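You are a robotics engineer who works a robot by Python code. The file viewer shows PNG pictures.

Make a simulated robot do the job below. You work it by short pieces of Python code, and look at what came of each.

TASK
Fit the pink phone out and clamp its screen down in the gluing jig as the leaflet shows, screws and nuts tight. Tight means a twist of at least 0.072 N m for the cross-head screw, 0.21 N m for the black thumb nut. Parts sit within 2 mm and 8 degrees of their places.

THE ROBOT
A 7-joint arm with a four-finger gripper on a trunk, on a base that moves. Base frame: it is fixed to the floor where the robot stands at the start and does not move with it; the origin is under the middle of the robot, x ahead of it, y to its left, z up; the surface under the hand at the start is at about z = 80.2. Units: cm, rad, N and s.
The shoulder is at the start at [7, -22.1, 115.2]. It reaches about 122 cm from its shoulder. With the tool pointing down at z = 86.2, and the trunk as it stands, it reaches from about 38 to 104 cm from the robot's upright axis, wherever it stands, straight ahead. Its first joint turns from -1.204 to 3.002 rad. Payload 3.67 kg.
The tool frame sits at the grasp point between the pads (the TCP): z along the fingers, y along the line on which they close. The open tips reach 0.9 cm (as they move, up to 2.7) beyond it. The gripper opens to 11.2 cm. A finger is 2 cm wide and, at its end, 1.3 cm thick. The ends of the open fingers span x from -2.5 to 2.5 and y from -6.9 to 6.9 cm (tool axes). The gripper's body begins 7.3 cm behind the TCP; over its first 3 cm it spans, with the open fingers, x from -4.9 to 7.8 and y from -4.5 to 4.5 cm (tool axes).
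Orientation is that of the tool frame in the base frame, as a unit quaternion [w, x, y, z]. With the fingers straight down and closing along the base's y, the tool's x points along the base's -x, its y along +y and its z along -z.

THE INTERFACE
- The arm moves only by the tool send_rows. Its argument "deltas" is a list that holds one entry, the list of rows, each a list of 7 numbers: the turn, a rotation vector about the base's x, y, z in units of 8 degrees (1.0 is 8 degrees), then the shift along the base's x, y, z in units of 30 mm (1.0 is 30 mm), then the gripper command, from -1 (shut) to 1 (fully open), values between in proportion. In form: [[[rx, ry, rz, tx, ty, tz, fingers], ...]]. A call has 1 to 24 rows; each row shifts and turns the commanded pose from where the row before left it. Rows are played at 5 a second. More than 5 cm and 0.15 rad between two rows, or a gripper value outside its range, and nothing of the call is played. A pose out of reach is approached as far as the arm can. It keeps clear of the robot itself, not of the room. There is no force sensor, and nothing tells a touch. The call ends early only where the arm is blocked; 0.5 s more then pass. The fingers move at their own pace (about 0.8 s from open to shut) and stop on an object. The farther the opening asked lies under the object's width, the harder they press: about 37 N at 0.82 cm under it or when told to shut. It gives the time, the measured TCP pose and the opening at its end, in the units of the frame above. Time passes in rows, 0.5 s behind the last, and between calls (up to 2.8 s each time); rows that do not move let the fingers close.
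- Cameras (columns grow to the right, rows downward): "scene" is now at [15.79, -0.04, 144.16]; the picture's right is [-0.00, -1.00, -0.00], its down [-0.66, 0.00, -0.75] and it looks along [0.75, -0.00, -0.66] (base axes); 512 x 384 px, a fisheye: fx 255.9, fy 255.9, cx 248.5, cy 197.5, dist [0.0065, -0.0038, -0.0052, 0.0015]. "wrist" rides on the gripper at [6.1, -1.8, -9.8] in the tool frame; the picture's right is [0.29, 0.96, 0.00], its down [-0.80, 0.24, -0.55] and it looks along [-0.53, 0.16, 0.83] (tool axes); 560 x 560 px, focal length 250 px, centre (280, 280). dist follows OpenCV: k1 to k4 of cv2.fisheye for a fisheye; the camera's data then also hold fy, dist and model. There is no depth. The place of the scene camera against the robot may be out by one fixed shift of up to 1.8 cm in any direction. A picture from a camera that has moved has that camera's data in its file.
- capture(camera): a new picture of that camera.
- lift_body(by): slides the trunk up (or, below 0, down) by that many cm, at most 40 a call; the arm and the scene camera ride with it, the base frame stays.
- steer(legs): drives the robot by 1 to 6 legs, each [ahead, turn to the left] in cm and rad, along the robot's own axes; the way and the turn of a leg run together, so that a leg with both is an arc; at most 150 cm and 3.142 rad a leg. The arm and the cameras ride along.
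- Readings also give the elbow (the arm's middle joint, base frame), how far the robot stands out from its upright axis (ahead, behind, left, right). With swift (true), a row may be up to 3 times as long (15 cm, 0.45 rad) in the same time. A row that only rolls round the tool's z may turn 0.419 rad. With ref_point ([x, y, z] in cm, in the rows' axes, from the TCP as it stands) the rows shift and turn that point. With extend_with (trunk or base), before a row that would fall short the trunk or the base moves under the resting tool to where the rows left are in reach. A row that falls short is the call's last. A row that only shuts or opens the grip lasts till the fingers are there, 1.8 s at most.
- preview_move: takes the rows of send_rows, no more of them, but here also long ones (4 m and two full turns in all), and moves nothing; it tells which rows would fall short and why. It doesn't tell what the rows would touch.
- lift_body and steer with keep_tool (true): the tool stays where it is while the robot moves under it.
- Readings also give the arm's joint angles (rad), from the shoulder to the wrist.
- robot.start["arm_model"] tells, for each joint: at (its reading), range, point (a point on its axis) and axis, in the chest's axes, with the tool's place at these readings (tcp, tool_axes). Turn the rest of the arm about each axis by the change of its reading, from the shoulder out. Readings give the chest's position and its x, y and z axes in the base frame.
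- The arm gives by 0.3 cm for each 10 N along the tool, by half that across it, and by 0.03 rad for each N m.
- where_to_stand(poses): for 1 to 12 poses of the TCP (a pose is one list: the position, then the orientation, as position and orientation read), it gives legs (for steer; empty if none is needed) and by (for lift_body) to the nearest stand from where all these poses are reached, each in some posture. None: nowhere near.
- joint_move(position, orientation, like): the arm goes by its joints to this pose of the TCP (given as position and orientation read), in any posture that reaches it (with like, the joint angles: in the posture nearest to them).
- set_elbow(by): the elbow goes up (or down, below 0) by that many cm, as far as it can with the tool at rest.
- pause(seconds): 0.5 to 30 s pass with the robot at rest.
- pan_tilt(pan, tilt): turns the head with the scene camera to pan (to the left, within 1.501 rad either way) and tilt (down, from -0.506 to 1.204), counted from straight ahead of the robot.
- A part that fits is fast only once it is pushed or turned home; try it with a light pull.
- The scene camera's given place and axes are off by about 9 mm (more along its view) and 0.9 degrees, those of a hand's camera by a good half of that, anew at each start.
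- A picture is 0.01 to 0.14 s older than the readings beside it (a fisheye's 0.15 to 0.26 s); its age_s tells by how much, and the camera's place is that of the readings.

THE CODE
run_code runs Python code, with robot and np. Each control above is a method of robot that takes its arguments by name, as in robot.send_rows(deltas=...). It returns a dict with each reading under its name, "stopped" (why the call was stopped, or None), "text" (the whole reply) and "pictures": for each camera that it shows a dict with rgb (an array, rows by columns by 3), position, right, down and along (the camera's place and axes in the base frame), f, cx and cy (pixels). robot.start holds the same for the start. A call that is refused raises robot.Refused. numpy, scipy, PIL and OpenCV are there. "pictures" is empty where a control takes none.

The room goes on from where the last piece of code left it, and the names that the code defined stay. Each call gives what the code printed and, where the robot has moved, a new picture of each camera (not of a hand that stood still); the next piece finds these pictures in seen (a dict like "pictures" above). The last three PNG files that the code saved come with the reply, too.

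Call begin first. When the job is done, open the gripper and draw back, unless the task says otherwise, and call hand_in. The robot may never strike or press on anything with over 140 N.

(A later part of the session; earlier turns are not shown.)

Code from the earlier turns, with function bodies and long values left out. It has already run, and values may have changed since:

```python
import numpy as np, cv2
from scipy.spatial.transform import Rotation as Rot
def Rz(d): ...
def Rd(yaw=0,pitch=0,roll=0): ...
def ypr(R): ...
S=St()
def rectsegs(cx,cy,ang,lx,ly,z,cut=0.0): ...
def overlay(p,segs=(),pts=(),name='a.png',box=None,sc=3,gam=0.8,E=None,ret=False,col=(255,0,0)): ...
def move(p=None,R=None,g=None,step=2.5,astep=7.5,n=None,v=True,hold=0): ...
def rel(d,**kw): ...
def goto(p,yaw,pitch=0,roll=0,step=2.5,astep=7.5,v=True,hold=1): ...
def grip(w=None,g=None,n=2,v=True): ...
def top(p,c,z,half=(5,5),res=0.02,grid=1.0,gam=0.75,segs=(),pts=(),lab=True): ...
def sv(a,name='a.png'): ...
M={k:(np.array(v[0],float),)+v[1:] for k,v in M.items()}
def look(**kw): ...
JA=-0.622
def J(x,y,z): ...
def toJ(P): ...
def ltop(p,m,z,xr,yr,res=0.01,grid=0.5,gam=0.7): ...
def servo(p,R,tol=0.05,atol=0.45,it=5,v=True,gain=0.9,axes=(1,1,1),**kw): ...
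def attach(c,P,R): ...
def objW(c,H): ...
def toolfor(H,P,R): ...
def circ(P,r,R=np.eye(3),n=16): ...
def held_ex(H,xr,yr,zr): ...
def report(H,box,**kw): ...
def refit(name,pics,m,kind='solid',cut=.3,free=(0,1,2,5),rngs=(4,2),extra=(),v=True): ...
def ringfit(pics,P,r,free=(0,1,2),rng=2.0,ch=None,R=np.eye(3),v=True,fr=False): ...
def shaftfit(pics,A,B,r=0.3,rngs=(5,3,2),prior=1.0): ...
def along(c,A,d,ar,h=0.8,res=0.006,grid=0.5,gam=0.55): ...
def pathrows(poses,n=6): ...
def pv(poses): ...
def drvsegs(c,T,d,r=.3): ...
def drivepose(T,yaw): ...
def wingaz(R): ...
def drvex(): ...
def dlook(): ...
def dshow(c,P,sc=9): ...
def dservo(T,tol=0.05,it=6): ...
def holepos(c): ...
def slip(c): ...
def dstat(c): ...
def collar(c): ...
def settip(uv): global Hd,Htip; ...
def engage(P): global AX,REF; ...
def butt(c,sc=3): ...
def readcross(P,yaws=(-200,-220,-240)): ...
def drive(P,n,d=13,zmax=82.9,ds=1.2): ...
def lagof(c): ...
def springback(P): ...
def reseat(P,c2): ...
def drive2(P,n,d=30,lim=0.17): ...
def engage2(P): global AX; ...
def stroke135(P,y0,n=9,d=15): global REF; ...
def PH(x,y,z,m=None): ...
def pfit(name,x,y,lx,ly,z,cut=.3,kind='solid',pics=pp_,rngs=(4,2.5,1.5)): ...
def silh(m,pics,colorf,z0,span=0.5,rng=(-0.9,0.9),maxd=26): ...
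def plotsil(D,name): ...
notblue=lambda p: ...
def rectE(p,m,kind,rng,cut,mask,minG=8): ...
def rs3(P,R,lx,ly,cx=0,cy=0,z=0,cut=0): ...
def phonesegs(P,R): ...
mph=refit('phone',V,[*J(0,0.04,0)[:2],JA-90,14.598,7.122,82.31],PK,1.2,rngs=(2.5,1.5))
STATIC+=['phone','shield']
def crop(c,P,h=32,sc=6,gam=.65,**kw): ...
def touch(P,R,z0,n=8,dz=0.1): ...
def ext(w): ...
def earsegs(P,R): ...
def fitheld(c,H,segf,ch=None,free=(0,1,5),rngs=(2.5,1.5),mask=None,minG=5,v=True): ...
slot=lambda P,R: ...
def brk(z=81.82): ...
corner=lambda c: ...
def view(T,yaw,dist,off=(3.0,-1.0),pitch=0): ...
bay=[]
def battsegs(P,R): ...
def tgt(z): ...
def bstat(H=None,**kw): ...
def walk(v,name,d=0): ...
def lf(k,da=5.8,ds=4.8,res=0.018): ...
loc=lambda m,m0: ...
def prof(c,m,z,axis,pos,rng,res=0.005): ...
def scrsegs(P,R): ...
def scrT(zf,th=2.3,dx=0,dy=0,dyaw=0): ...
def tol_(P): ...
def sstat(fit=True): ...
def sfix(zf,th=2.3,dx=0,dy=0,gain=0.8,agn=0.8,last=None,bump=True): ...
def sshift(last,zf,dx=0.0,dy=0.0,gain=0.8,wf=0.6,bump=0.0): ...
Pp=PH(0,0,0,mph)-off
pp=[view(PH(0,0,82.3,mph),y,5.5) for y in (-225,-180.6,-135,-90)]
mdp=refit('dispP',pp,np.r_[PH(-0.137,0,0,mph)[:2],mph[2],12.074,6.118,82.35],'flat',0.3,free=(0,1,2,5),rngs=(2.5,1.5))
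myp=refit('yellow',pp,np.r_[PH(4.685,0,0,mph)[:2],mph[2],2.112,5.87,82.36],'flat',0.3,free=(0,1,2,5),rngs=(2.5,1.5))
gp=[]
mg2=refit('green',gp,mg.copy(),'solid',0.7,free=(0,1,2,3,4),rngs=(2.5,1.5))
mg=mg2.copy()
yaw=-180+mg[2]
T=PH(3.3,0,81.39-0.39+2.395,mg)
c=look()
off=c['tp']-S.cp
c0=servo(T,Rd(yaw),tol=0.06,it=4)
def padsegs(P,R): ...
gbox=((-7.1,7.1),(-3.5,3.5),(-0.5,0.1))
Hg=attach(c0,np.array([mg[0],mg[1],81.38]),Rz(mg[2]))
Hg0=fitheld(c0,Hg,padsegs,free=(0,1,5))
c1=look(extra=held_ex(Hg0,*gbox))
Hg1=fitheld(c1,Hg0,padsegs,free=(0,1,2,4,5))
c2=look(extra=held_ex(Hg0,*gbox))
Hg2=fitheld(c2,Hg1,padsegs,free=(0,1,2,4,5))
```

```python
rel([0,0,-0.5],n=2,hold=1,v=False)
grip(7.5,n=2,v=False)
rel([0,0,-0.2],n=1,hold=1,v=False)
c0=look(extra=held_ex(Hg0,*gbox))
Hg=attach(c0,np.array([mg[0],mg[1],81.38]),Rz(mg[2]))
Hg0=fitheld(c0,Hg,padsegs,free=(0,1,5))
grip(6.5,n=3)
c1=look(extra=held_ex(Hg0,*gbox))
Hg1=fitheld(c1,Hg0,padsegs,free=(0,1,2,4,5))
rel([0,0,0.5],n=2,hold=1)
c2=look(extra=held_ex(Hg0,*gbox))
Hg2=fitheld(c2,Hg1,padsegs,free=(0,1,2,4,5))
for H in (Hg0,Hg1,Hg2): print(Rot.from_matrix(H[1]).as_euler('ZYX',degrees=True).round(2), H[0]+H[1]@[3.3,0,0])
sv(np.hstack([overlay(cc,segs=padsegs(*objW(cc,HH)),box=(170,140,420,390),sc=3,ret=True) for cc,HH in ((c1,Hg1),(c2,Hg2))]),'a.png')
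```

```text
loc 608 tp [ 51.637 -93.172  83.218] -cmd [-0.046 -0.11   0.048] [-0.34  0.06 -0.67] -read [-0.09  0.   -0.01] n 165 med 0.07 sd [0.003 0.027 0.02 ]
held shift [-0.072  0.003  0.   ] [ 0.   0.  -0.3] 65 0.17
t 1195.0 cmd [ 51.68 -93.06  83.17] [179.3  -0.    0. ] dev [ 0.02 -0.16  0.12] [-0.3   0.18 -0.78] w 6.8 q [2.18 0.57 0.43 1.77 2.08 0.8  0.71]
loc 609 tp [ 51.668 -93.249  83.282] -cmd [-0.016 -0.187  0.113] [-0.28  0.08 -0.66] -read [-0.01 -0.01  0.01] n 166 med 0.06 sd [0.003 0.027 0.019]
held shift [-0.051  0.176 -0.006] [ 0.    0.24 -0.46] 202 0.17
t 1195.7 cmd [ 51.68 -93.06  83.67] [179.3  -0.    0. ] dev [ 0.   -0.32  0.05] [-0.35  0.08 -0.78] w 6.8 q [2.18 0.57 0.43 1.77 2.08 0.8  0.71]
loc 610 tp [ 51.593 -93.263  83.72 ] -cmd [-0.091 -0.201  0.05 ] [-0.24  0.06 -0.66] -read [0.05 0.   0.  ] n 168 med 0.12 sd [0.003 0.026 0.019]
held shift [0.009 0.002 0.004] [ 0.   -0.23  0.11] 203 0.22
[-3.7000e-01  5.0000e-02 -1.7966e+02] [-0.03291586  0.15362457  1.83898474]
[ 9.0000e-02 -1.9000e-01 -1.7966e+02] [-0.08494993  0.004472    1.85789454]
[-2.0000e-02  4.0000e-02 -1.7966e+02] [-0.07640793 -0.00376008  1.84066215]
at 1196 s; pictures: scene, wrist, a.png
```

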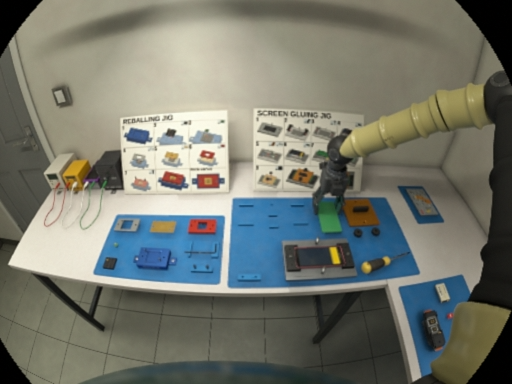

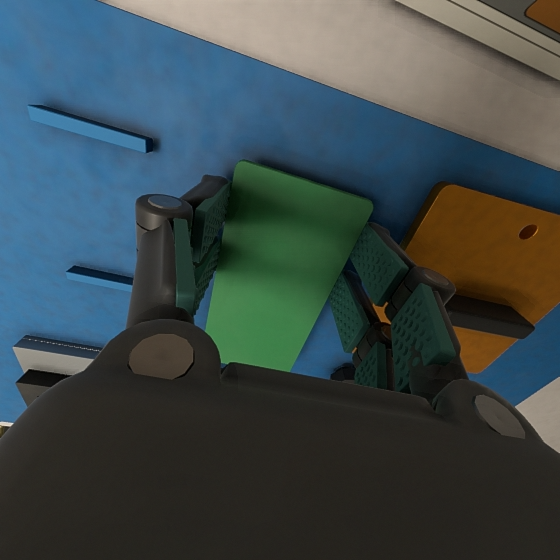

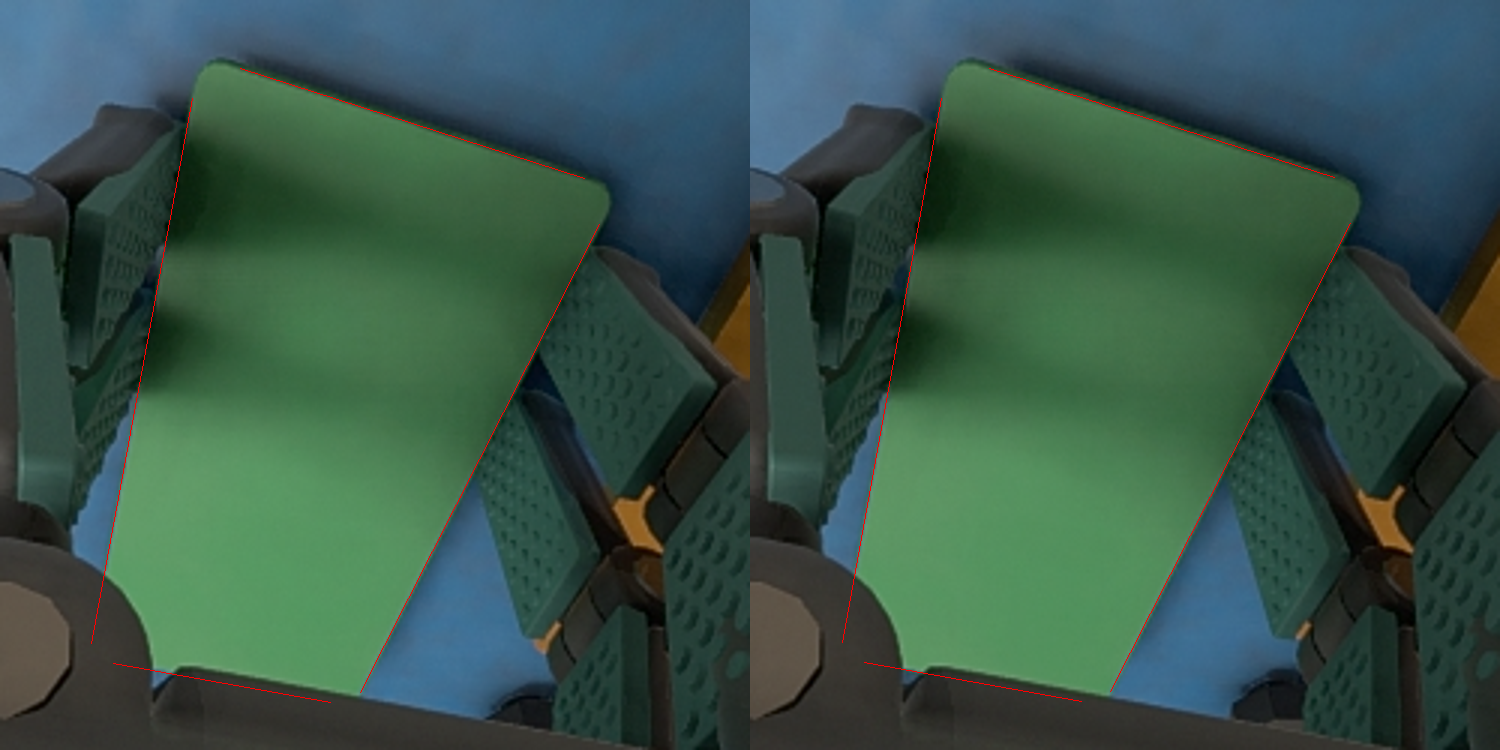

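```python
Hg=Hg2
if 'yellow' in STATIC: STATIC.remove('yellow')
rel([0,0,6.5],step=1.5,v=False)
Rg=Rz(JA-90)
def padT(z): return toolfor(Hg,J(0,0.02,z),Rg)
p,R=padT(84.2); print(p,ypr(R))
goto([p[0],p[1],90.1],-270.6,v=False,step=2,astep=6,hold=0)
print(S.q)
move(p,R,step=1.2,hold=1)
c=servo(p,R,tol=0.07,atol=0.4,it=3,extra=held_ex(Hg,*gbox))
Hg3=fitheld(c,Hg,padsegs,free=(0,1,5)); Hg=Hg3
off=c['tp']-S.cp
p,R=padT(82.93)
move(p-off+[0,0,0.4],step=0.6,hold=0,v=False); move(p-off,n=1,hold=1,v=False)
c=servo(p,R,tol=0.04,atol=0.4,it=6,extra=held_ex(Hg,*gbox))
c=report(Hg,gbox)
sv(overlay(c,segs=padsegs(*objW(c,Hg)),ret=True,box=(170,100,430,390),sc=4),'a.png')
```

```text
[ 31.70658972 -90.02269867  86.04059336] [8.93587229e+01 4.38844759e-02 3.37051687e-01]
[2.58  0.262 0.054 2.286 2.412 0.38  2.187]
t 1201.8 cmd [ 31.71 -90.02  86.04] [89.4  0.   0.3] dev [-0.08 -0.14  0.23] [-0.1  -0.11 -0.18] w 6.8 q [2.5  0.23 0.03 2.27 2.39 0.3  2.21]
 servo 0 err [ 0.058  0.138 -0.224] [0.02 0.12 0.18] true-cmd [-0.06 -0.14  0.22]
 servo 1 err [-0.027 -0.007  0.072] [0.06 0.07 0.2 ] true-cmd [-0.03 -0.12  0.13]
 servo 2 err [-0.044 -0.001 -0.006] [0.07 0.06 0.21] true-cmd [ 0.02 -0.12  0.14]
held shift [ 0.073 -0.005  0.   ] [ 0.   0.  -0.1] 225 0.23
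 servo 0 err [-0.01  -0.048 -0.018] [0.08 0.06 0.28] true-cmd [ 0.03 -0.07  0.16]
 servo 1 err [ 0.053 -0.06   0.007] [0.07 0.08 0.32] true-cmd [-0.03 -0.01  0.15]
 servo 2 err [ 0.044  0.032 -0.014] [0.08 0.11 0.3 ] true-cmd [-0.07 -0.05  0.17]
 servo 3 err [ 0.024 -0.014  0.033] [0.09 0.13 0.3 ] true-cmd [-0.09 -0.04  0.13]
obj [-3.0000e-03  3.0000e-02  8.2892e+01] ang [-9.03e+01 -9.00e-02  1.30e-01] true-cmd [-0.09 -0.04  0.13] w 6.8
at 1208 s; pictures: scene, wrist, a.png
```

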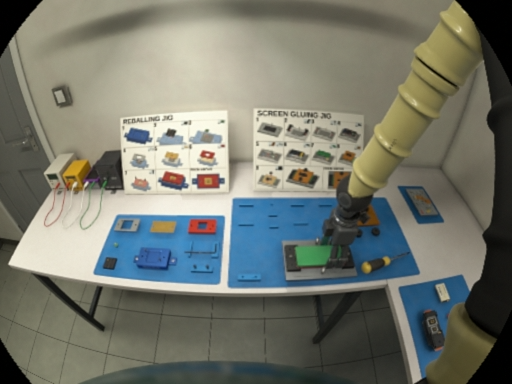

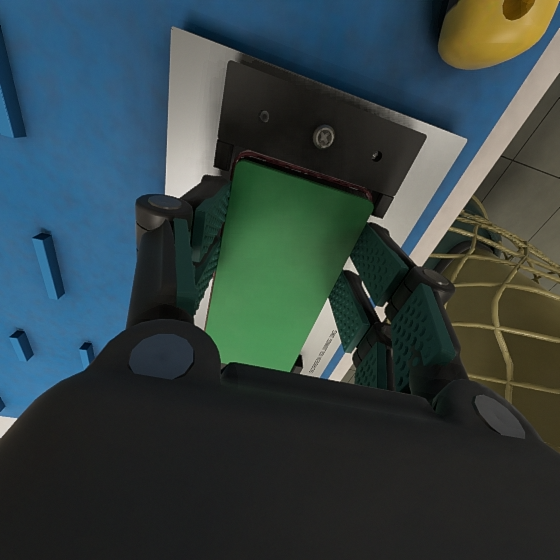

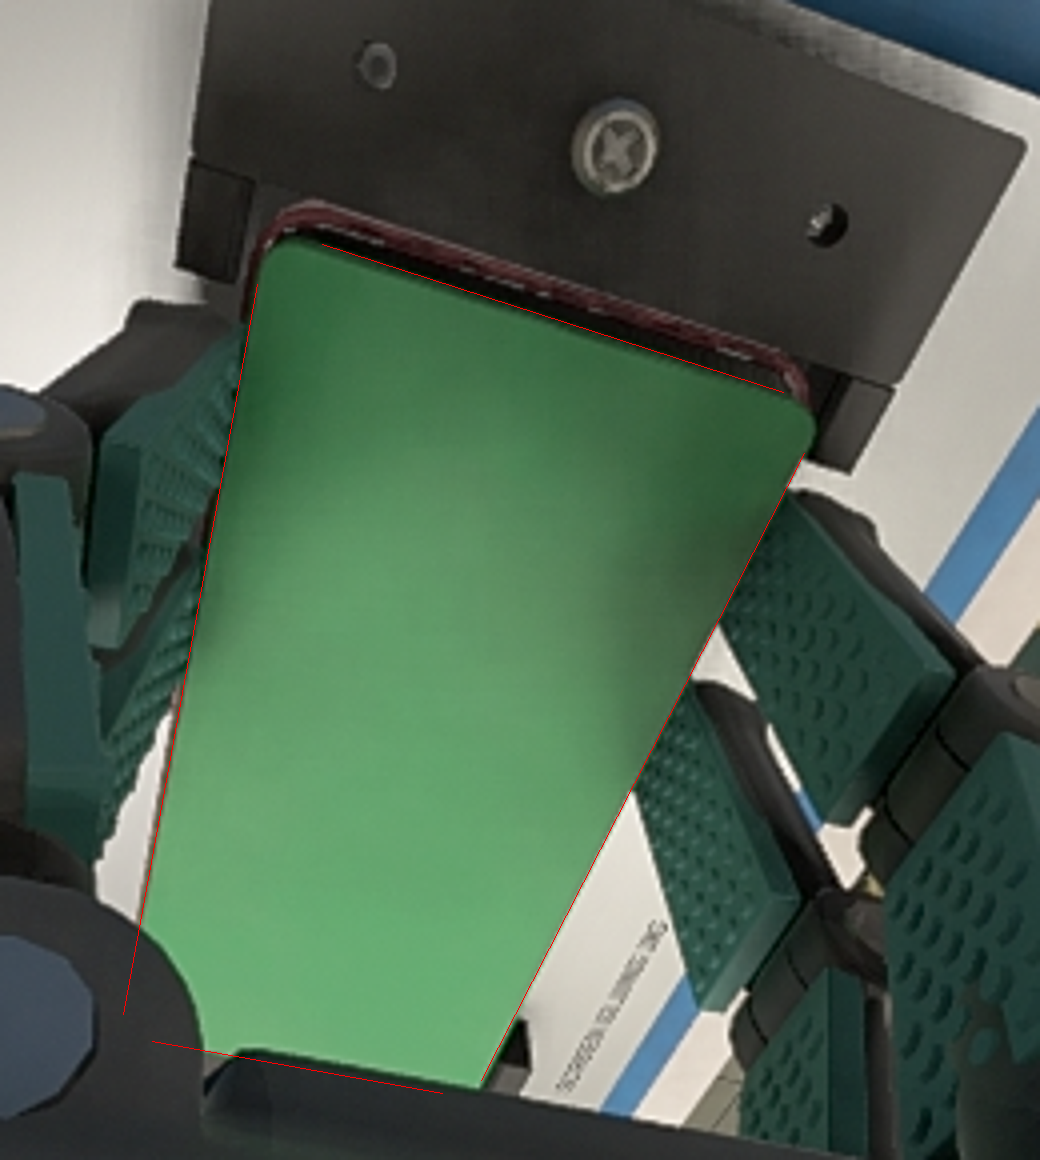

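```python
Hg=(Hg2[0],Hg[1])
p,R=padT(82.91)
c=servo(p,R,tol=0.04,atol=0.5,it=6,extra=held_ex(Hg,*gbox))
c=report(Hg,gbox)
grip(7.2,n=2)
rel([0,0,3.5],step=1.2,v=False)
grip(11.2,n=2,v=False)
if 'phone' in STATIC: STATIC.remove('phone')
pp=[view(PH(0,0,82.8,mph),y,5.5) for y in (-250,-180.6,-135,-90)]
mgp=refit('green',pp,np.r_[J(0,0,0)[:2],JA-90,13.934,6.759,82.76],'solid',0.7,free=(0,1,2,5),rngs=(3,1.5))
sv(np.vstack([ltop(c,mph,82.76,(-7.8,7.8),(-4,4),res=0.015,grid=1) for c in pp[1:]]),'a.png')
```

```text
servo 0 err [ 0.018 -0.086  0.013] [0.09 0.13 0.3 ] true-cmd [-0.09 -0.04  0.13]
 servo 1 err [-0.021 -0.012  0.005] [0.1  0.1  0.31] true-cmd [-0.06 -0.03  0.13]
obj [4.2000e-02 2.9000e-02 8.2899e+01] ang [-90.31  -0.1    0.1 ] true-cmd [-0.06 -0.03  0.13] w 6.8
t 1210.0 cmd [ 31.8  -89.98  84.62] [89.4  0.   0.3] dev [-0.11 -0.15  0.16] [-0.13  0.47 -0.07] w 7.2 q [2.46 0.22 0.03 2.26 2.38 0.28 2.22]
loc 622 tp [ 29.783 -84.149  88.468] -cmd [ 0.014 -0.005  0.168] [-0.33  0.06 -0.49] -read [-0.02  0.02  0.  ] n 352 med 0.12 sd [0.005 0.008 0.005]
loc 623 tp [ 28.769 -87.65   88.498] -cmd [ 0.044 -0.061  0.198] [-0.02 -0.1  -0.37] -read [ 0.02  0.05 -0.02] n 337 med 0.17 sd [0.004 0.007 0.005]
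loc 624 tp [ 30.183 -89.463  88.459] -cmd [-0.138 -0.014  0.159] [ 0.04 -0.05 -0.6 ] -read [ 0.01  0.01 -0.02] n 361 med 0.13 sd [0.005 0.007 0.005]
loc 625 tp [ 32.694 -89.585  88.45 ] -cmd [-0.041  0.036  0.15 ] [ 0.18 -0.2  -0.43] -read [ 0.07 -0.05  0.02] n 210 med 0.15 sd [0.005 0.013 0.006]
green jig xy z [4.7000e-02 2.3000e-02 8.2815e+01] ang -90.11 size [13.934  6.759] sd [0.002 0.002 0.032 0.005] n 646 med 0.54
at 1220 s; pictures: scene, wrist, a.png
```

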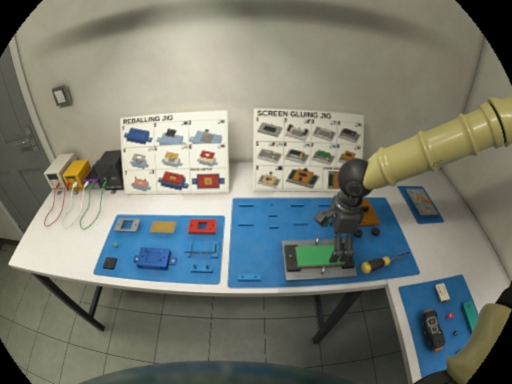

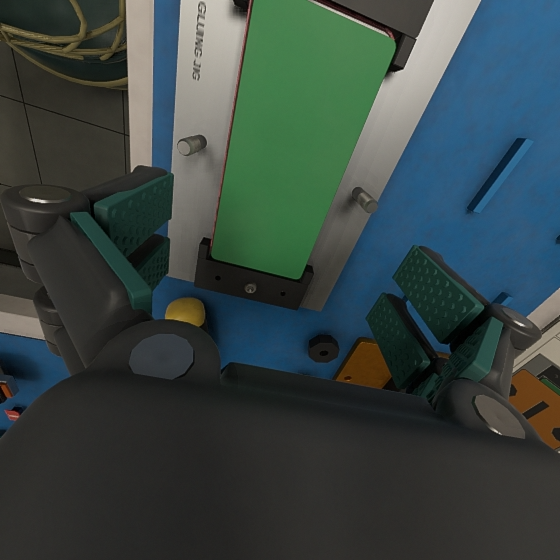

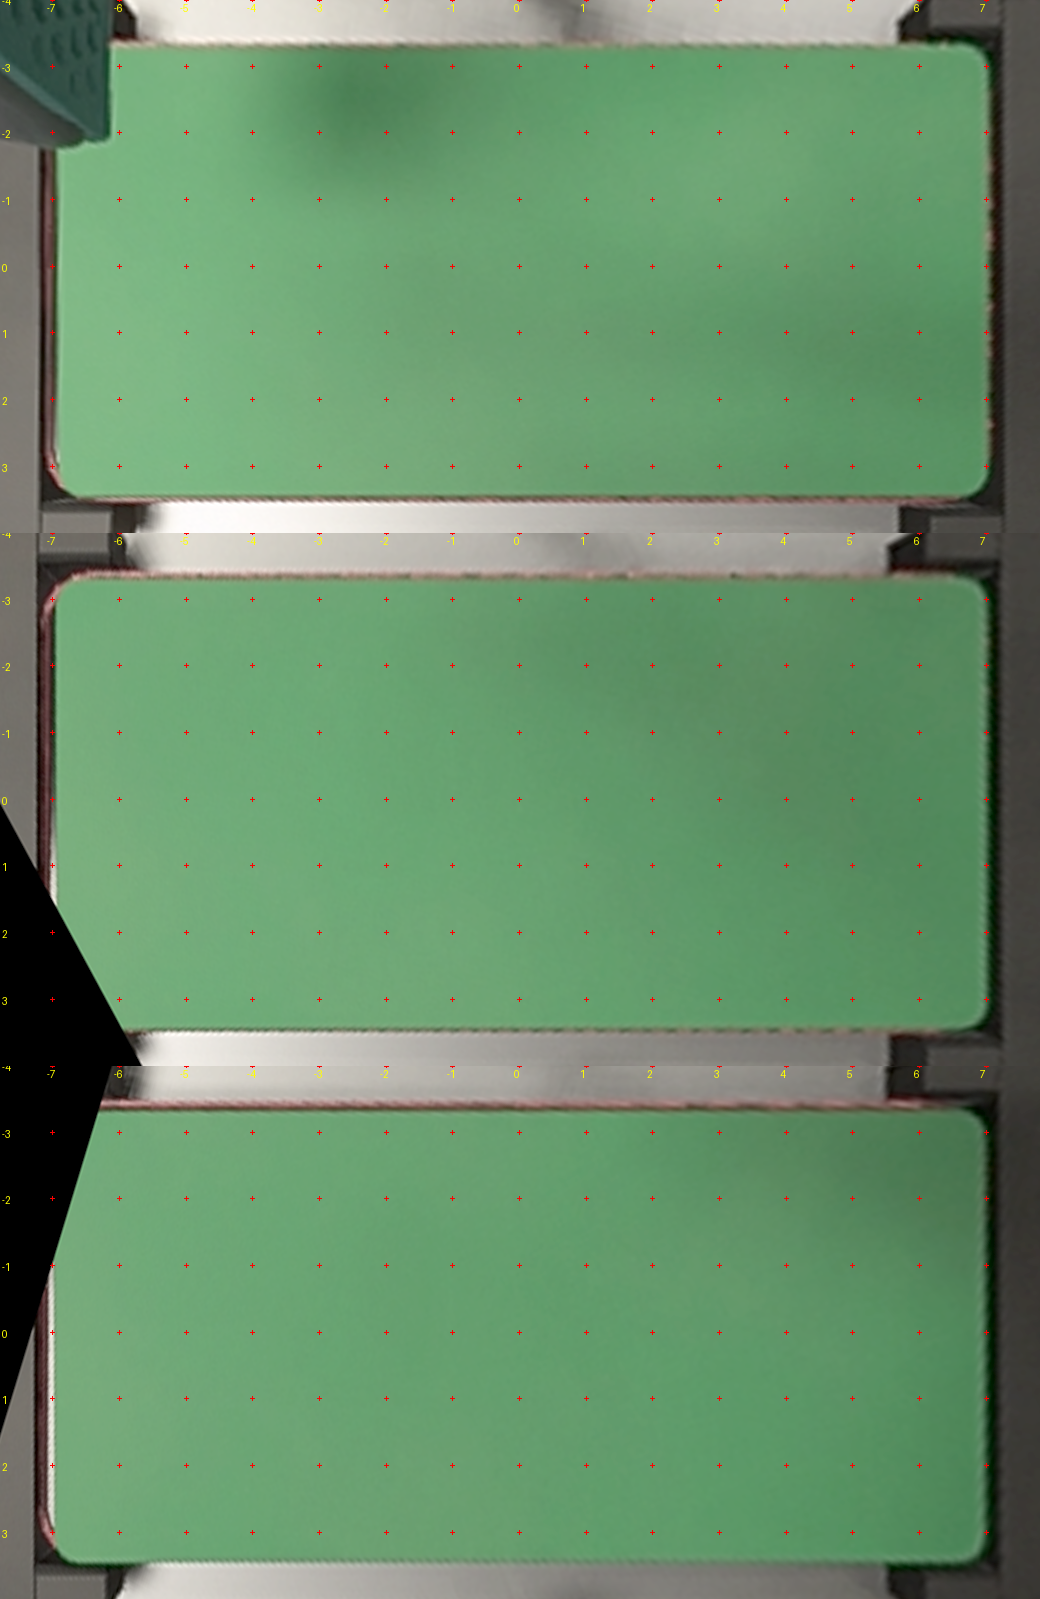

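```python
padviews=pp
mpl=M['plate'][0].copy()
goto([S.cp[0],S.cp[1],90],S.yaw,v=False,hold=0)
plv=[]
for T,yaw in [(PH(0,0,81,mpl),-90),(PH(0,0,81,mpl),-135),(PH(1,0,81,mpl),-180),(PH(0,0,81,mpl),-45),(PH(-2,0,81,mpl),0)]:
    plv.append(view(T,yaw,6.0))
nv=[]
for T,yaw in [([40.4,-104.7,81.4],0),([40.4,-101.5,81.4],-45),([40.4,-104.7,81.4],-90),([40.4,-108,81.4],-135),([40.4,-104.7,81.4],-180)]:
    nv.append(view(np.array(T),yaw,4.0))
print(S.q)
sv(np.vstack([np.hstack([ltop(c,mpl,81.0,(-7,7),(-7,7),res=0.022,grid=1) for c in cs]) for cs in (plv[:2],[plv[2],plv[4]])]),'a.png')
sv(np.hstack([top(c,(40.4,-104.7),81.4,half=(6,3),res=0.015) for c in nv[:2]]) if 0 else np.hstack([np.array(nv[k]['rgb']) for k in (0,2,4)]),'b.png')
```

```text
loc 626 tp [  51.304 -108.973   87.269] -cmd [-0.175  0.068  0.269] [ 0.29 -0.17 -0.45] -read [-0.02 -0.03  0.02] n 246 med 0.09 sd [0.005 0.004 0.005]
loc 627 tp [  49.065 -108.902   87.138] -cmd [ 0.    -0.033  0.138] [ 0.12 -0.43 -0.6 ] -read [0.   0.11 0.01] n 248 med 0.08 sd [0.005 0.005 0.005]
loc 628 tp [  48.551 -106.93    87.157] -cmd [0.072 0.092 0.157] [-0.15  0.12 -0.21] -read [0.06 0.04 0.05] n 352 med 0.17 sd [0.004 0.005 0.005]
loc 629 tp [  53.216 -107.271   87.183] -cmd [-0.091  0.184  0.183] [ 0.21 -0.31 -0.3 ] -read [-0.01 -0.02 -0.  ] n 328 med 0.14 sd [0.005 0.004 0.005]
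loc 630 tp [  51.477 -104.988   87.206] -cmd [-0.002  0.089  0.206] [ 0.47  0.04 -0.2 ] -read [-0.03  0.01  0.04] n 242 med 0.18 sd [0.004 0.006 0.006]
loc 631 tp [  43.315 -103.423   85.518] -cmd [-0.085  0.277  0.118] [ 0.45  0.08 -0.41] -read [-0.04  0.04  0.01] n 86 med 0.06 sd [0.007 0.012 0.028]
loc 632 tp [  43.24  -102.863   85.581] -cmd [0.012 0.051 0.181] [ 0.23 -0.05 -0.54] -read [-0.06  0.    0.02] n 56 med 0.09 sd [0.005 0.03  0.019]
loc 633 tp [  41.328 -107.583   85.621] -cmd [-0.072  0.117  0.221] [ 0.29 -0.35 -0.52] -read [ 0.01  0.02 -0.03] n 100 med 0.23 sd [0.018 0.006 0.013]
loc 634 tp [  38.919 -110.63    85.576] -cmd [-0.067  0.199  0.176] [ 0.14 -0.35 -0.29] -read [-0.    0.05 -0.  ] n 120 med 0.09 sd [0.03  0.01  0.016]
loc 635 tp [  37.382 -105.623   85.611] -cmd [-0.018  0.077  0.211] [-0.25 -0.31 -0.36] -read [-0.    0.01  0.06] n 94 med 0.07 sd [0.03  0.007 0.008]
[2.459 0.942 0.243 2.07  1.794 0.897 0.728]
at 1243 s; pictures: scene, wrist, a.png, b.png
```

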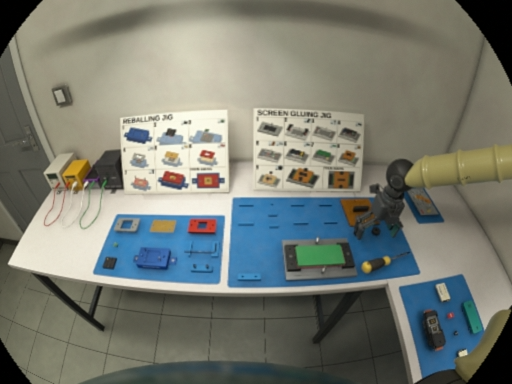

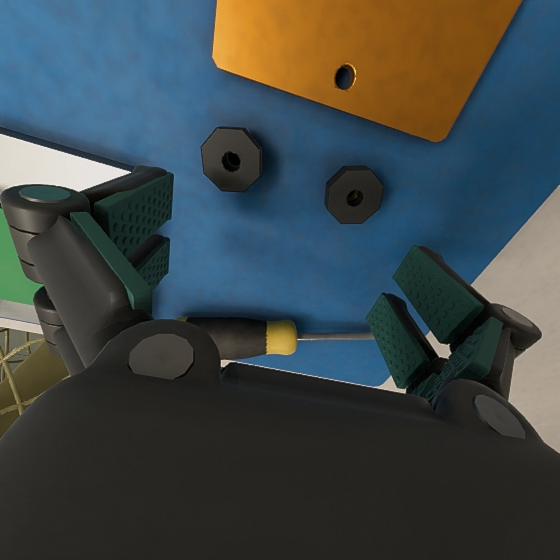

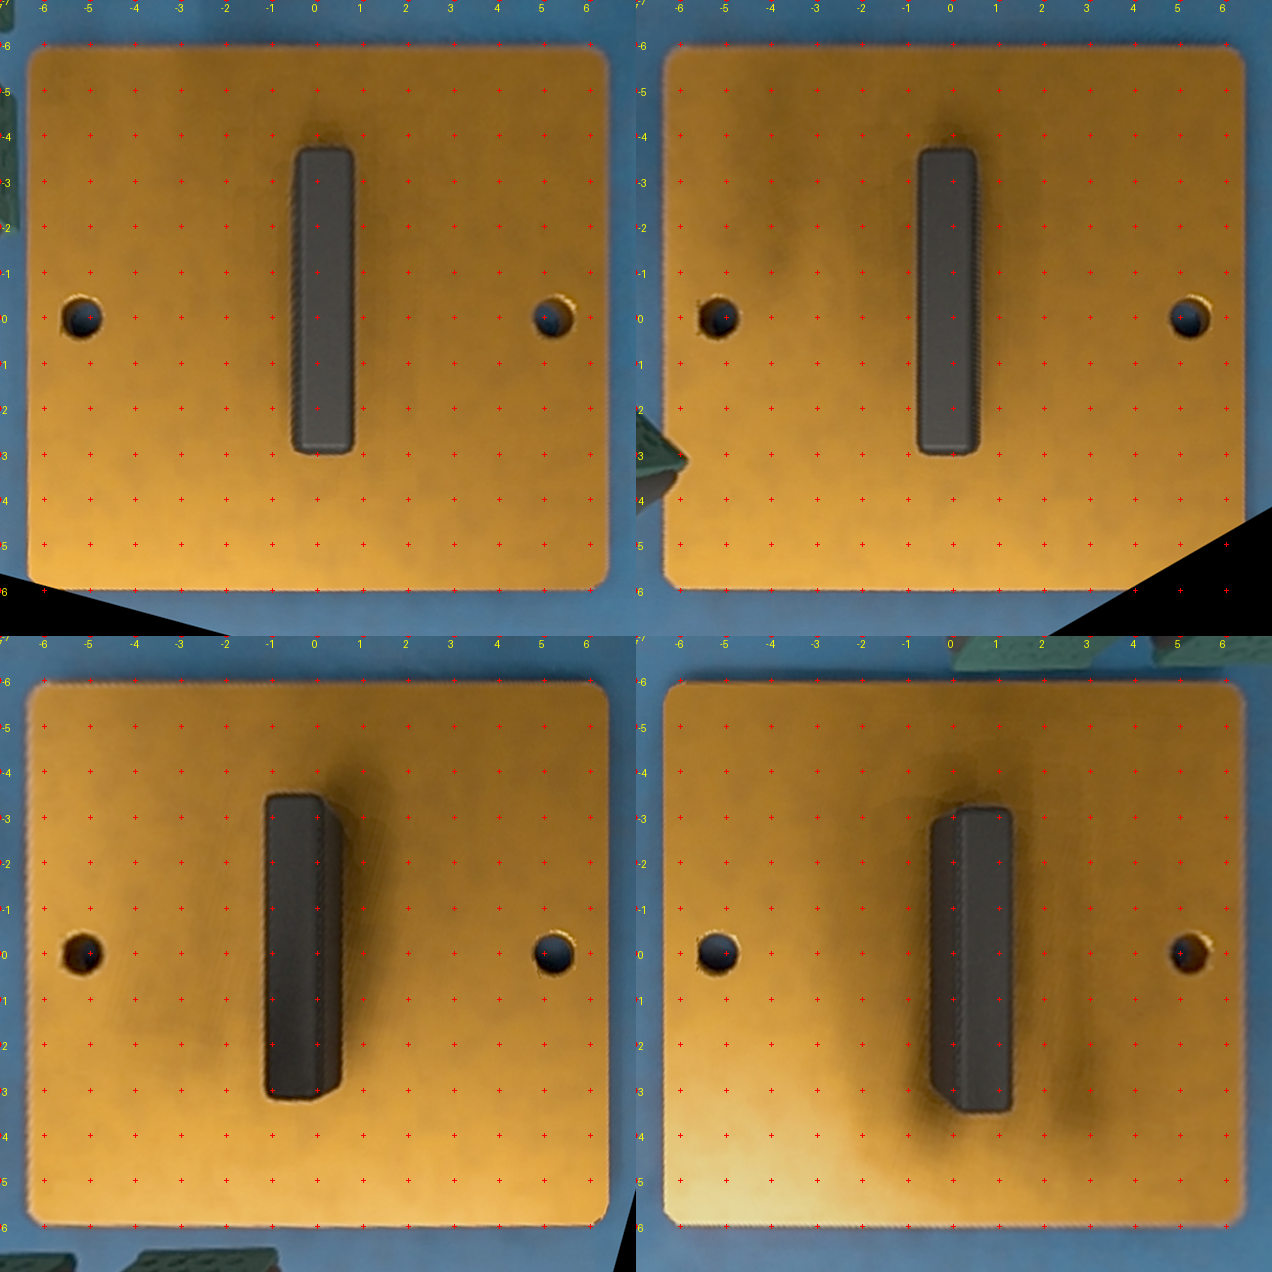

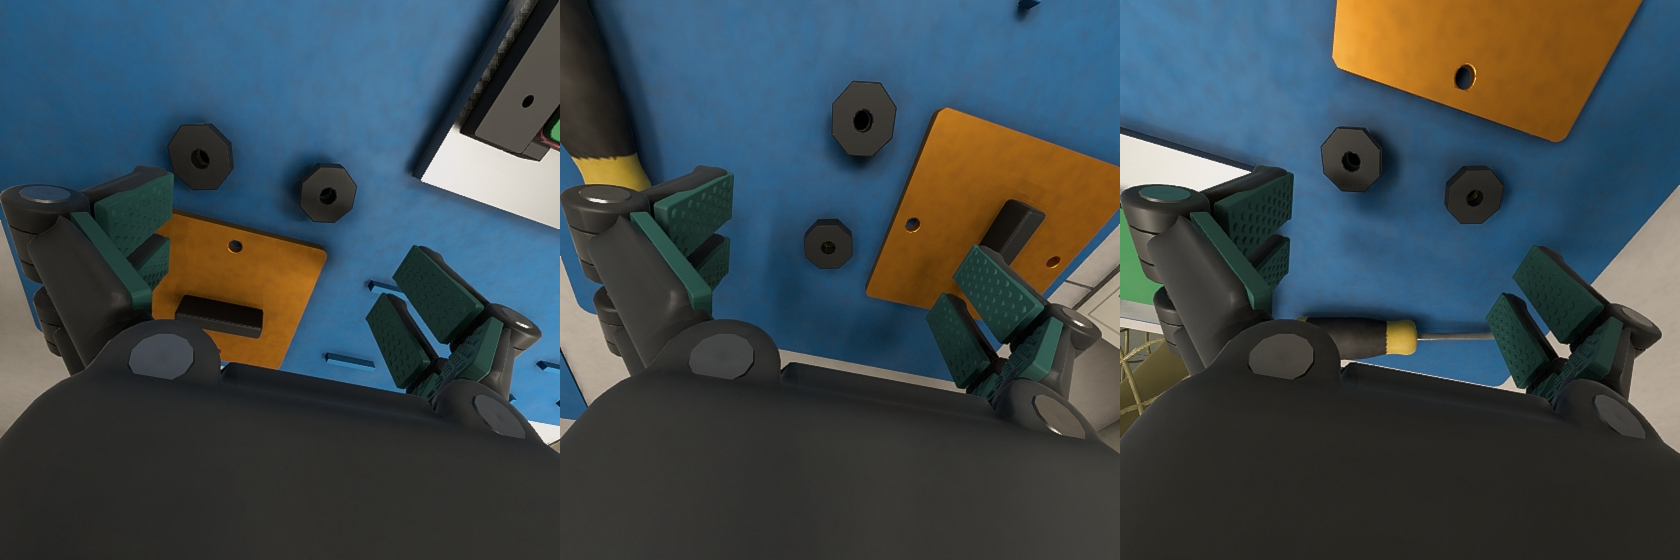

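```python
mpl2=refit('plate',plv,mpl.copy(),'solid',0.7,free=(0,1,2,3,4,5),rngs=(2.5,1.5)); print(mpl2)
holes=[ringfit(plv,PH(s*5.2,0,80.99,mpl),0.45,free=(0,1),fr=True) for s in (-1,1)]
print([(Rz(-mpl2[2])@(h-np.r_[mpl2[:2],0])).round(3) for h in holes])
stv=bay+padviews
studs=[ringfit(stv,J(s*5.2,0,84.6),0.33,free=(0,1,2),fr=True) for s in (-1,1)]
print([toJ(s).round(3) for s in studs])
rows=[]
for s in studs: rows.append(np.hstack([crop(c,s-[0,0,0.7],h=26,sc=5,segs=circ(s,0.33)) for c in stv[:6]]))
rows.append(np.hstack([crop(c,holes[k%2],h=26,sc=5) for k,c in enumerate(plv+nv[-1:])]))
sv(np.vstack(rows),'a.png')
```

```text
plate jig xy z [ 18.951 -19.17   81.003] ang 1.64 size [12.784 11.974] sd [0.001 0.002 0.017 0.004 0.006 0.007] n 1092 med 0.12
[  50.47744658 -106.03936097    1.02145868   12.78371047   11.97364198
   81.00299064]
ring [  45.277 -106.132   80.99 ] 0.46 156 0.25
ring [  55.67  -105.944   80.99 ] 0.45 125 0.21
[array([-5.201, -0.   , 80.99 ]), array([5.194e+00, 3.000e-03, 8.099e+01])]
ring [ 26.437 -86.64   84.346] 0.33 31 0.14
ring [ 36.934 -86.721  84.601] 0.3 210 0.28
[array([-5.2990e+00, -3.3000e-02,  8.4346e+01]), array([5.1990e+00, 1.0000e-03, 8.4601e+01])]
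at 1243 s; pictures: a.png
```

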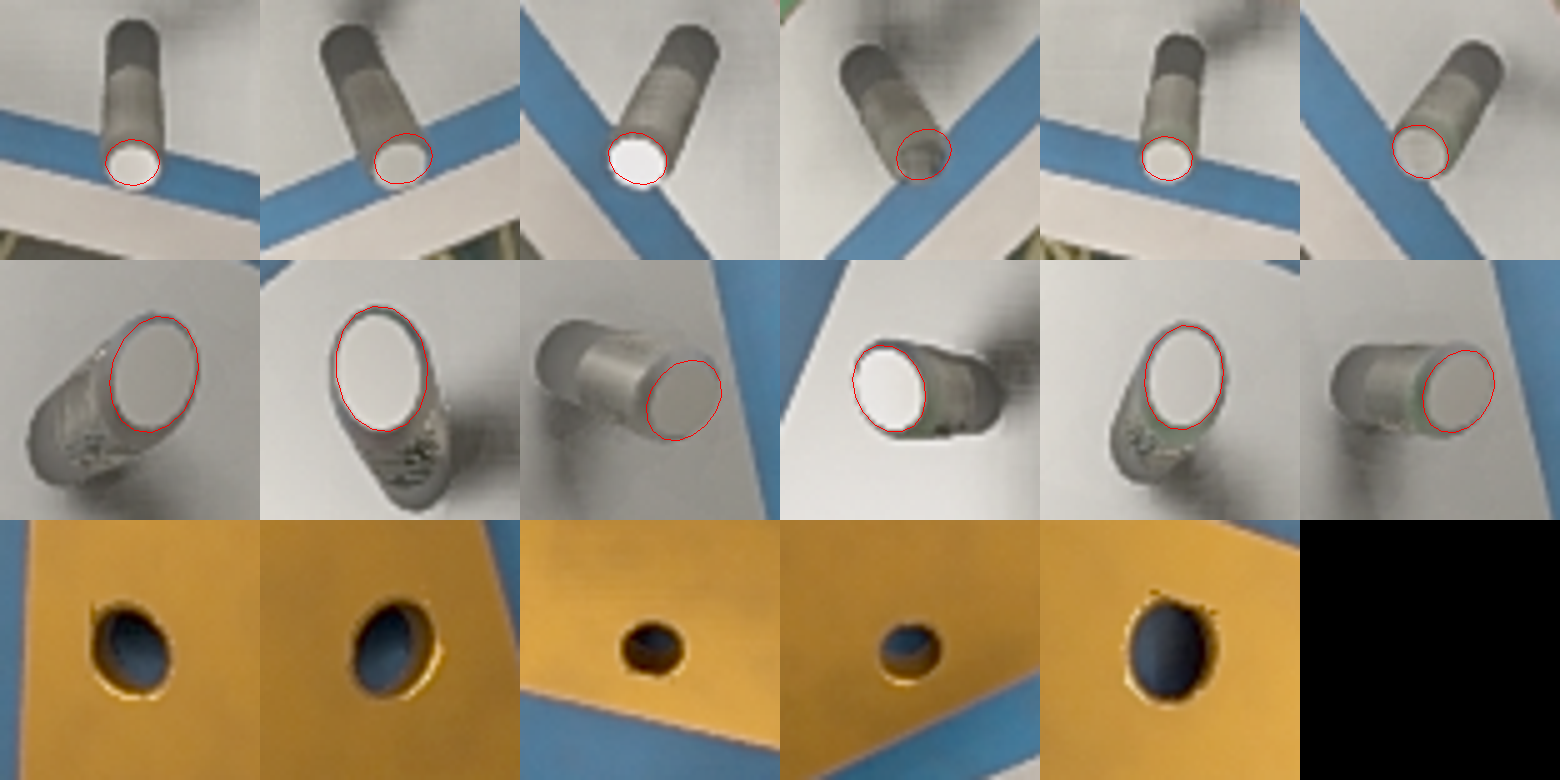

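```python
mpl=mpl2.copy(); mpl[2]=1.03
yaw=-90+mpl[2]
goto([S.cp[0],S.cp[1],89],S.yaw,v=False,hold=0)
T=PH(0,0,81.3+2.69,mpl)
goto([T[0],T[1],88.5],yaw,v=False,hold=0); grip(2.6,n=3,v=False)
goto(T+[0,0,2.2],yaw,v=False,hold=1)
c=look(); off=c['tp']-S.cp
move(T-off+[0,0,0.6],step=1,hold=0,v=False); move(T-off,n=1,hold=1,v=False)
c0=servo(T,Rd(yaw),tol=0.06,it=4)
print(ypr(c0['tR']))
STATIC.remove('plate')
def plsegs(P,R): return np.concatenate([rs3(P,R,12.784,11.974,0,0,0,0.7),circ(P+R@[5.2,0,0],0.455,R),circ(P+R@[-5.2,0,0],0.455,R)])
pbox=((-6.5,6.5),(-6.1,6.1),(-0.9,0.1))
Hp=attach(c0,np.array([mpl[0],mpl[1],81.0]),Rz(mpl[2]))
Hp0=fitheld(c0,Hp,plsegs,free=(0,1,5))
grip(0.6,n=3)
c1=look(extra=held_ex(Hp0,*pbox))
Hp1=fitheld(c1,Hp0,plsegs,free=(0,1,2,3,4,5))
rel([0,0,0.8],n=2,hold=1)
c2=look(extra=held_ex(Hp0,*pbox))
Hp2=fitheld(c2,Hp1,plsegs,free=(0,1,2,3,4,5))
for H in (Hp0,Hp1,Hp2): print(Rot.from_matrix(H[1]).as_euler('ZYX',degrees=True).round(2), H[0])
sv(overlay(c2,segs=plsegs(*objW(c2,Hp2)),sc=2,ret=True),'a.png')
```

```text
loc 636 tp [  50.363 -105.945   86.392] -cmd [-0.115  0.094  0.202] [-0.   -0.29 -0.55] -read [ 0.    0.03 -0.02] n 154 med 0.18 sd [0.005 0.004 0.008]
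 servo 0 err [ 0.068 -0.036  0.014] [-0.09  0.29  0.56] true-cmd [-0.18  0.13  0.19]
 servo 1 err [-0.13  -0.049  0.008] [-0.12  0.31  0.06] true-cmd [-0.05  0.17  0.18]
 servo 2 err [-0.047 -0.003 -0.051] [-0.12  0.26  0.07] true-cmd [-0.01  0.17  0.23]
[-89.03926524  -0.11096006   0.26086153]
held shift [-0.002  0.     0.   ] [0.   0.   0.01] 359 0.25
t 1254.2 cmd [  50.54 -106.21   83.81] [-88.5   0.1  -0.2] dev [-0.14  0.08  0.17] [ 0.24 -0.42 -0.63] w 1.2 q [ 2.14  0.9   0.56  1.74  1.87  1.01 -1.01]
loc 640 tp [  50.462 -106.111   83.974] -cmd [-0.074  0.098  0.166] [ 0.24 -0.36 -0.53] -read [-0.   -0.03  0.05] n 23 med 0.17 sd [0.03  0.026 0.02 ]
held shift [ 0.055 -0.025  0.047] [-0.33 -0.48 -0.01] 369 0.22
t 1255.1 cmd [  50.54 -106.21   84.61] [-88.5   0.1  -0.2] dev [0.05 0.04 0.15] [ 0.24 -0.42 -0.63] w 1.2 q [ 2.15  0.9   0.57  1.74  1.88  1.02 -1.01]
loc 641 tp [  50.542 -106.019   84.743] -cmd [0.006 0.19  0.135] [ 0.14 -0.4  -0.54] -read [ 0.    0.04 -0.05] n 22 med 0.17 sd [0.03  0.025 0.02 ]
held shift [0.001 0.    0.001] [ 0.02  0.03 -0.01] 368 0.22
[ 89.92  -0.26 179.89] [-0.00832714 -0.06381854  3.04038623]
[ 89.93   0.22 179.56] [-0.03306929 -0.00839503  2.99352621]
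[ 89.93   0.19 179.58] [-0.0329738  -0.00754293  2.99226705]
at 1255 s; pictures: scene, wrist, a.png
```

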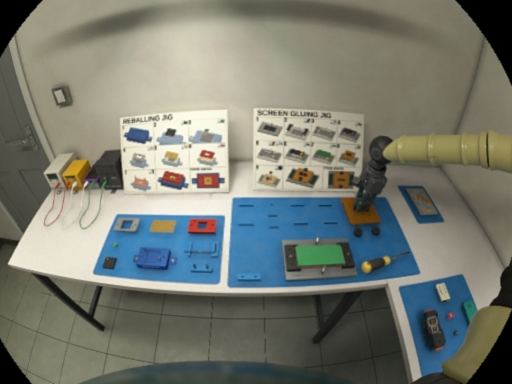

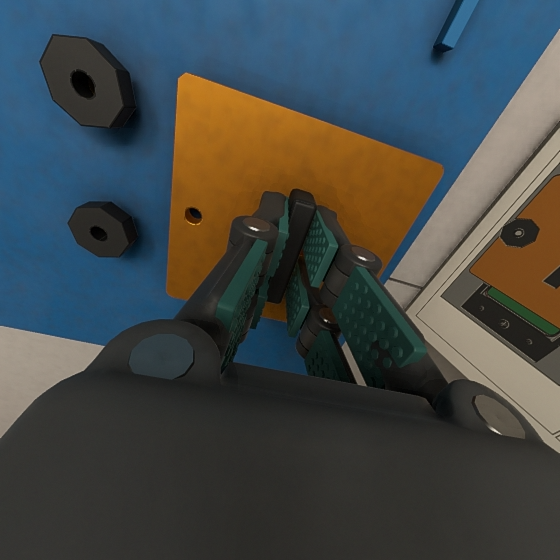

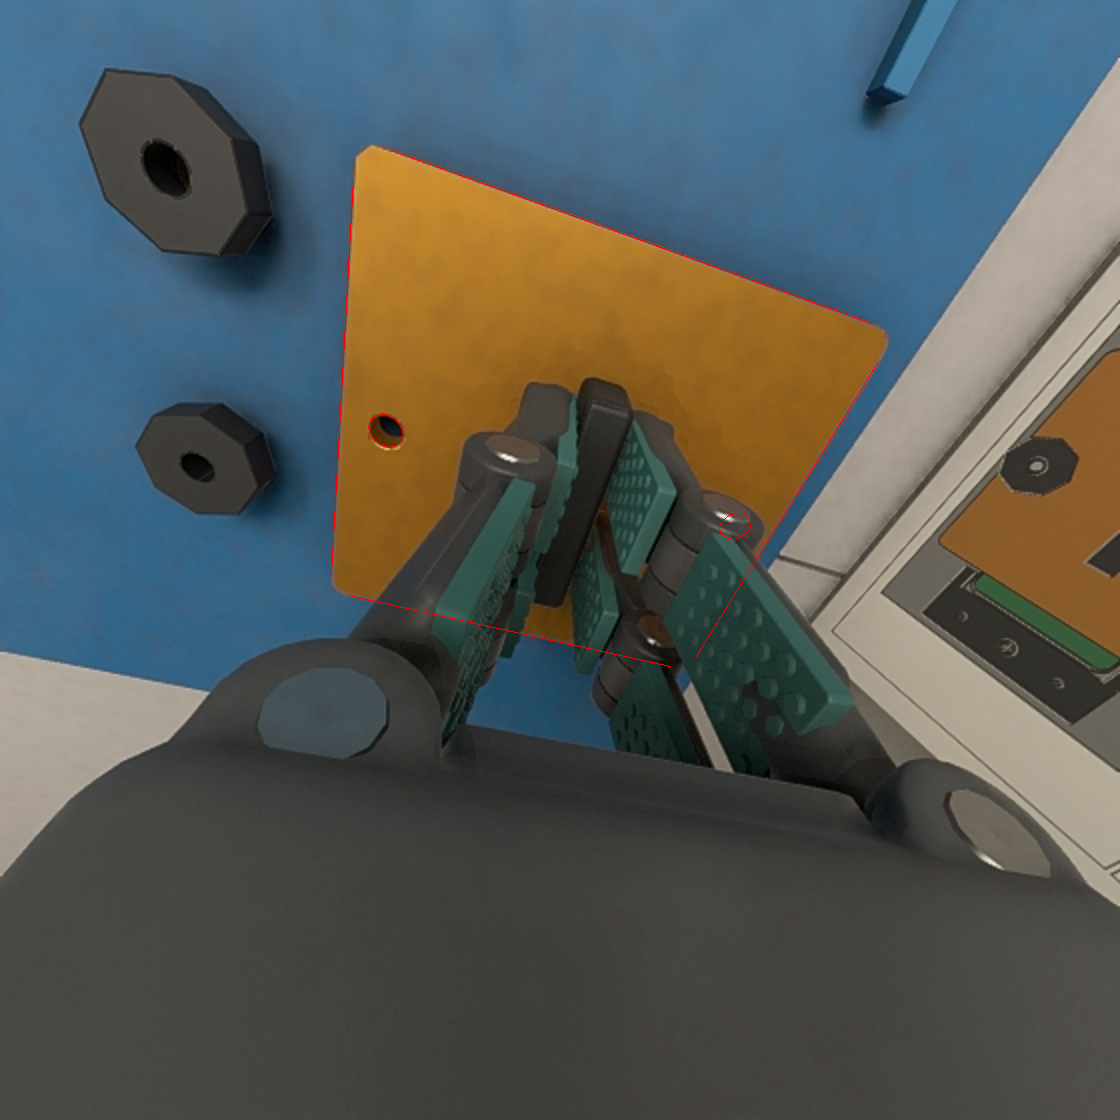

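```python
Hp=Hp2
rel([0,0,7],step=1.5,v=False)
def plT(z): return toolfor(Hp,J(0,0,z),Rz(JA))
p,R=plT(85.95); print(p,ypr(R))
goto([p[0],p[1],91.6],-90.6,v=False,step=1.8,astep=6,hold=0)
move(p,R,step=1.0,hold=1)
c=look(extra=held_ex(Hp,*pbox))
Hp3=fitheld(c,Hp,plsegs,free=(0,1,2,3,4,5))
c=servo(p,R,tol=0.05,atol=0.35,it=4,extra=held_ex(Hp,*pbox))
c=report(Hp,pbox)
sv(overlay(c,segs=np.concatenate([plsegs(*objW(c,Hp))]+[rectsegs(*M[k][0]) for k in ('jig','stopA','holder','mat')]),sc=2,ret=True),'a.png')
```

```text
[ 31.75356786 -86.65392723  88.94238618] [-90.68815643  -0.4153278   -0.18938721]
t 1261.2 cmd [ 31.75 -86.65  88.94] [-90.7  -0.4  -0.2] dev [0.02 0.07 0.1 ] [-0.06 -0.21 -0.24] w 1.2 q [ 2.32  0.79  0.58  2.29  1.73  0.95 -0.36]
loc 642 tp [ 31.743 -86.538  89.001] -cmd [-0.011  0.116  0.058] [-0.06 -0.21 -0.23] -read [-0.01 -0.04 -0.03] n 221 med 0.24 sd [0.006 0.005 0.008]
held shift [ 0.018  0.001 -0.005] [ 0.05  0.34 -0.08] 319 0.3
 servo 0 err [ 0.011 -0.116 -0.058] [0.06 0.21 0.23] true-cmd [-0.01  0.12  0.06]
 servo 1 err [ 0.    -0.079 -0.073] [0.04 0.24 0.22] true-cmd [-0.01  0.18  0.13]
 servo 2 err [0.077 0.034 0.015] [0.12 0.25 0.32] true-cmd [-0.09  0.14  0.1 ]
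 servo 3 err [-0.028 -0.009 -0.034] [0.06 0.27 0.23] true-cmd [-0.05  0.15  0.14]
obj [4.3000e-02 6.0000e-03 8.5984e+01] ang [-0.23 -0.27 -0.05] true-cmd [-0.05  0.15  0.14] w 1.2
at 1264 s; pictures: scene, wrist, a.png
```

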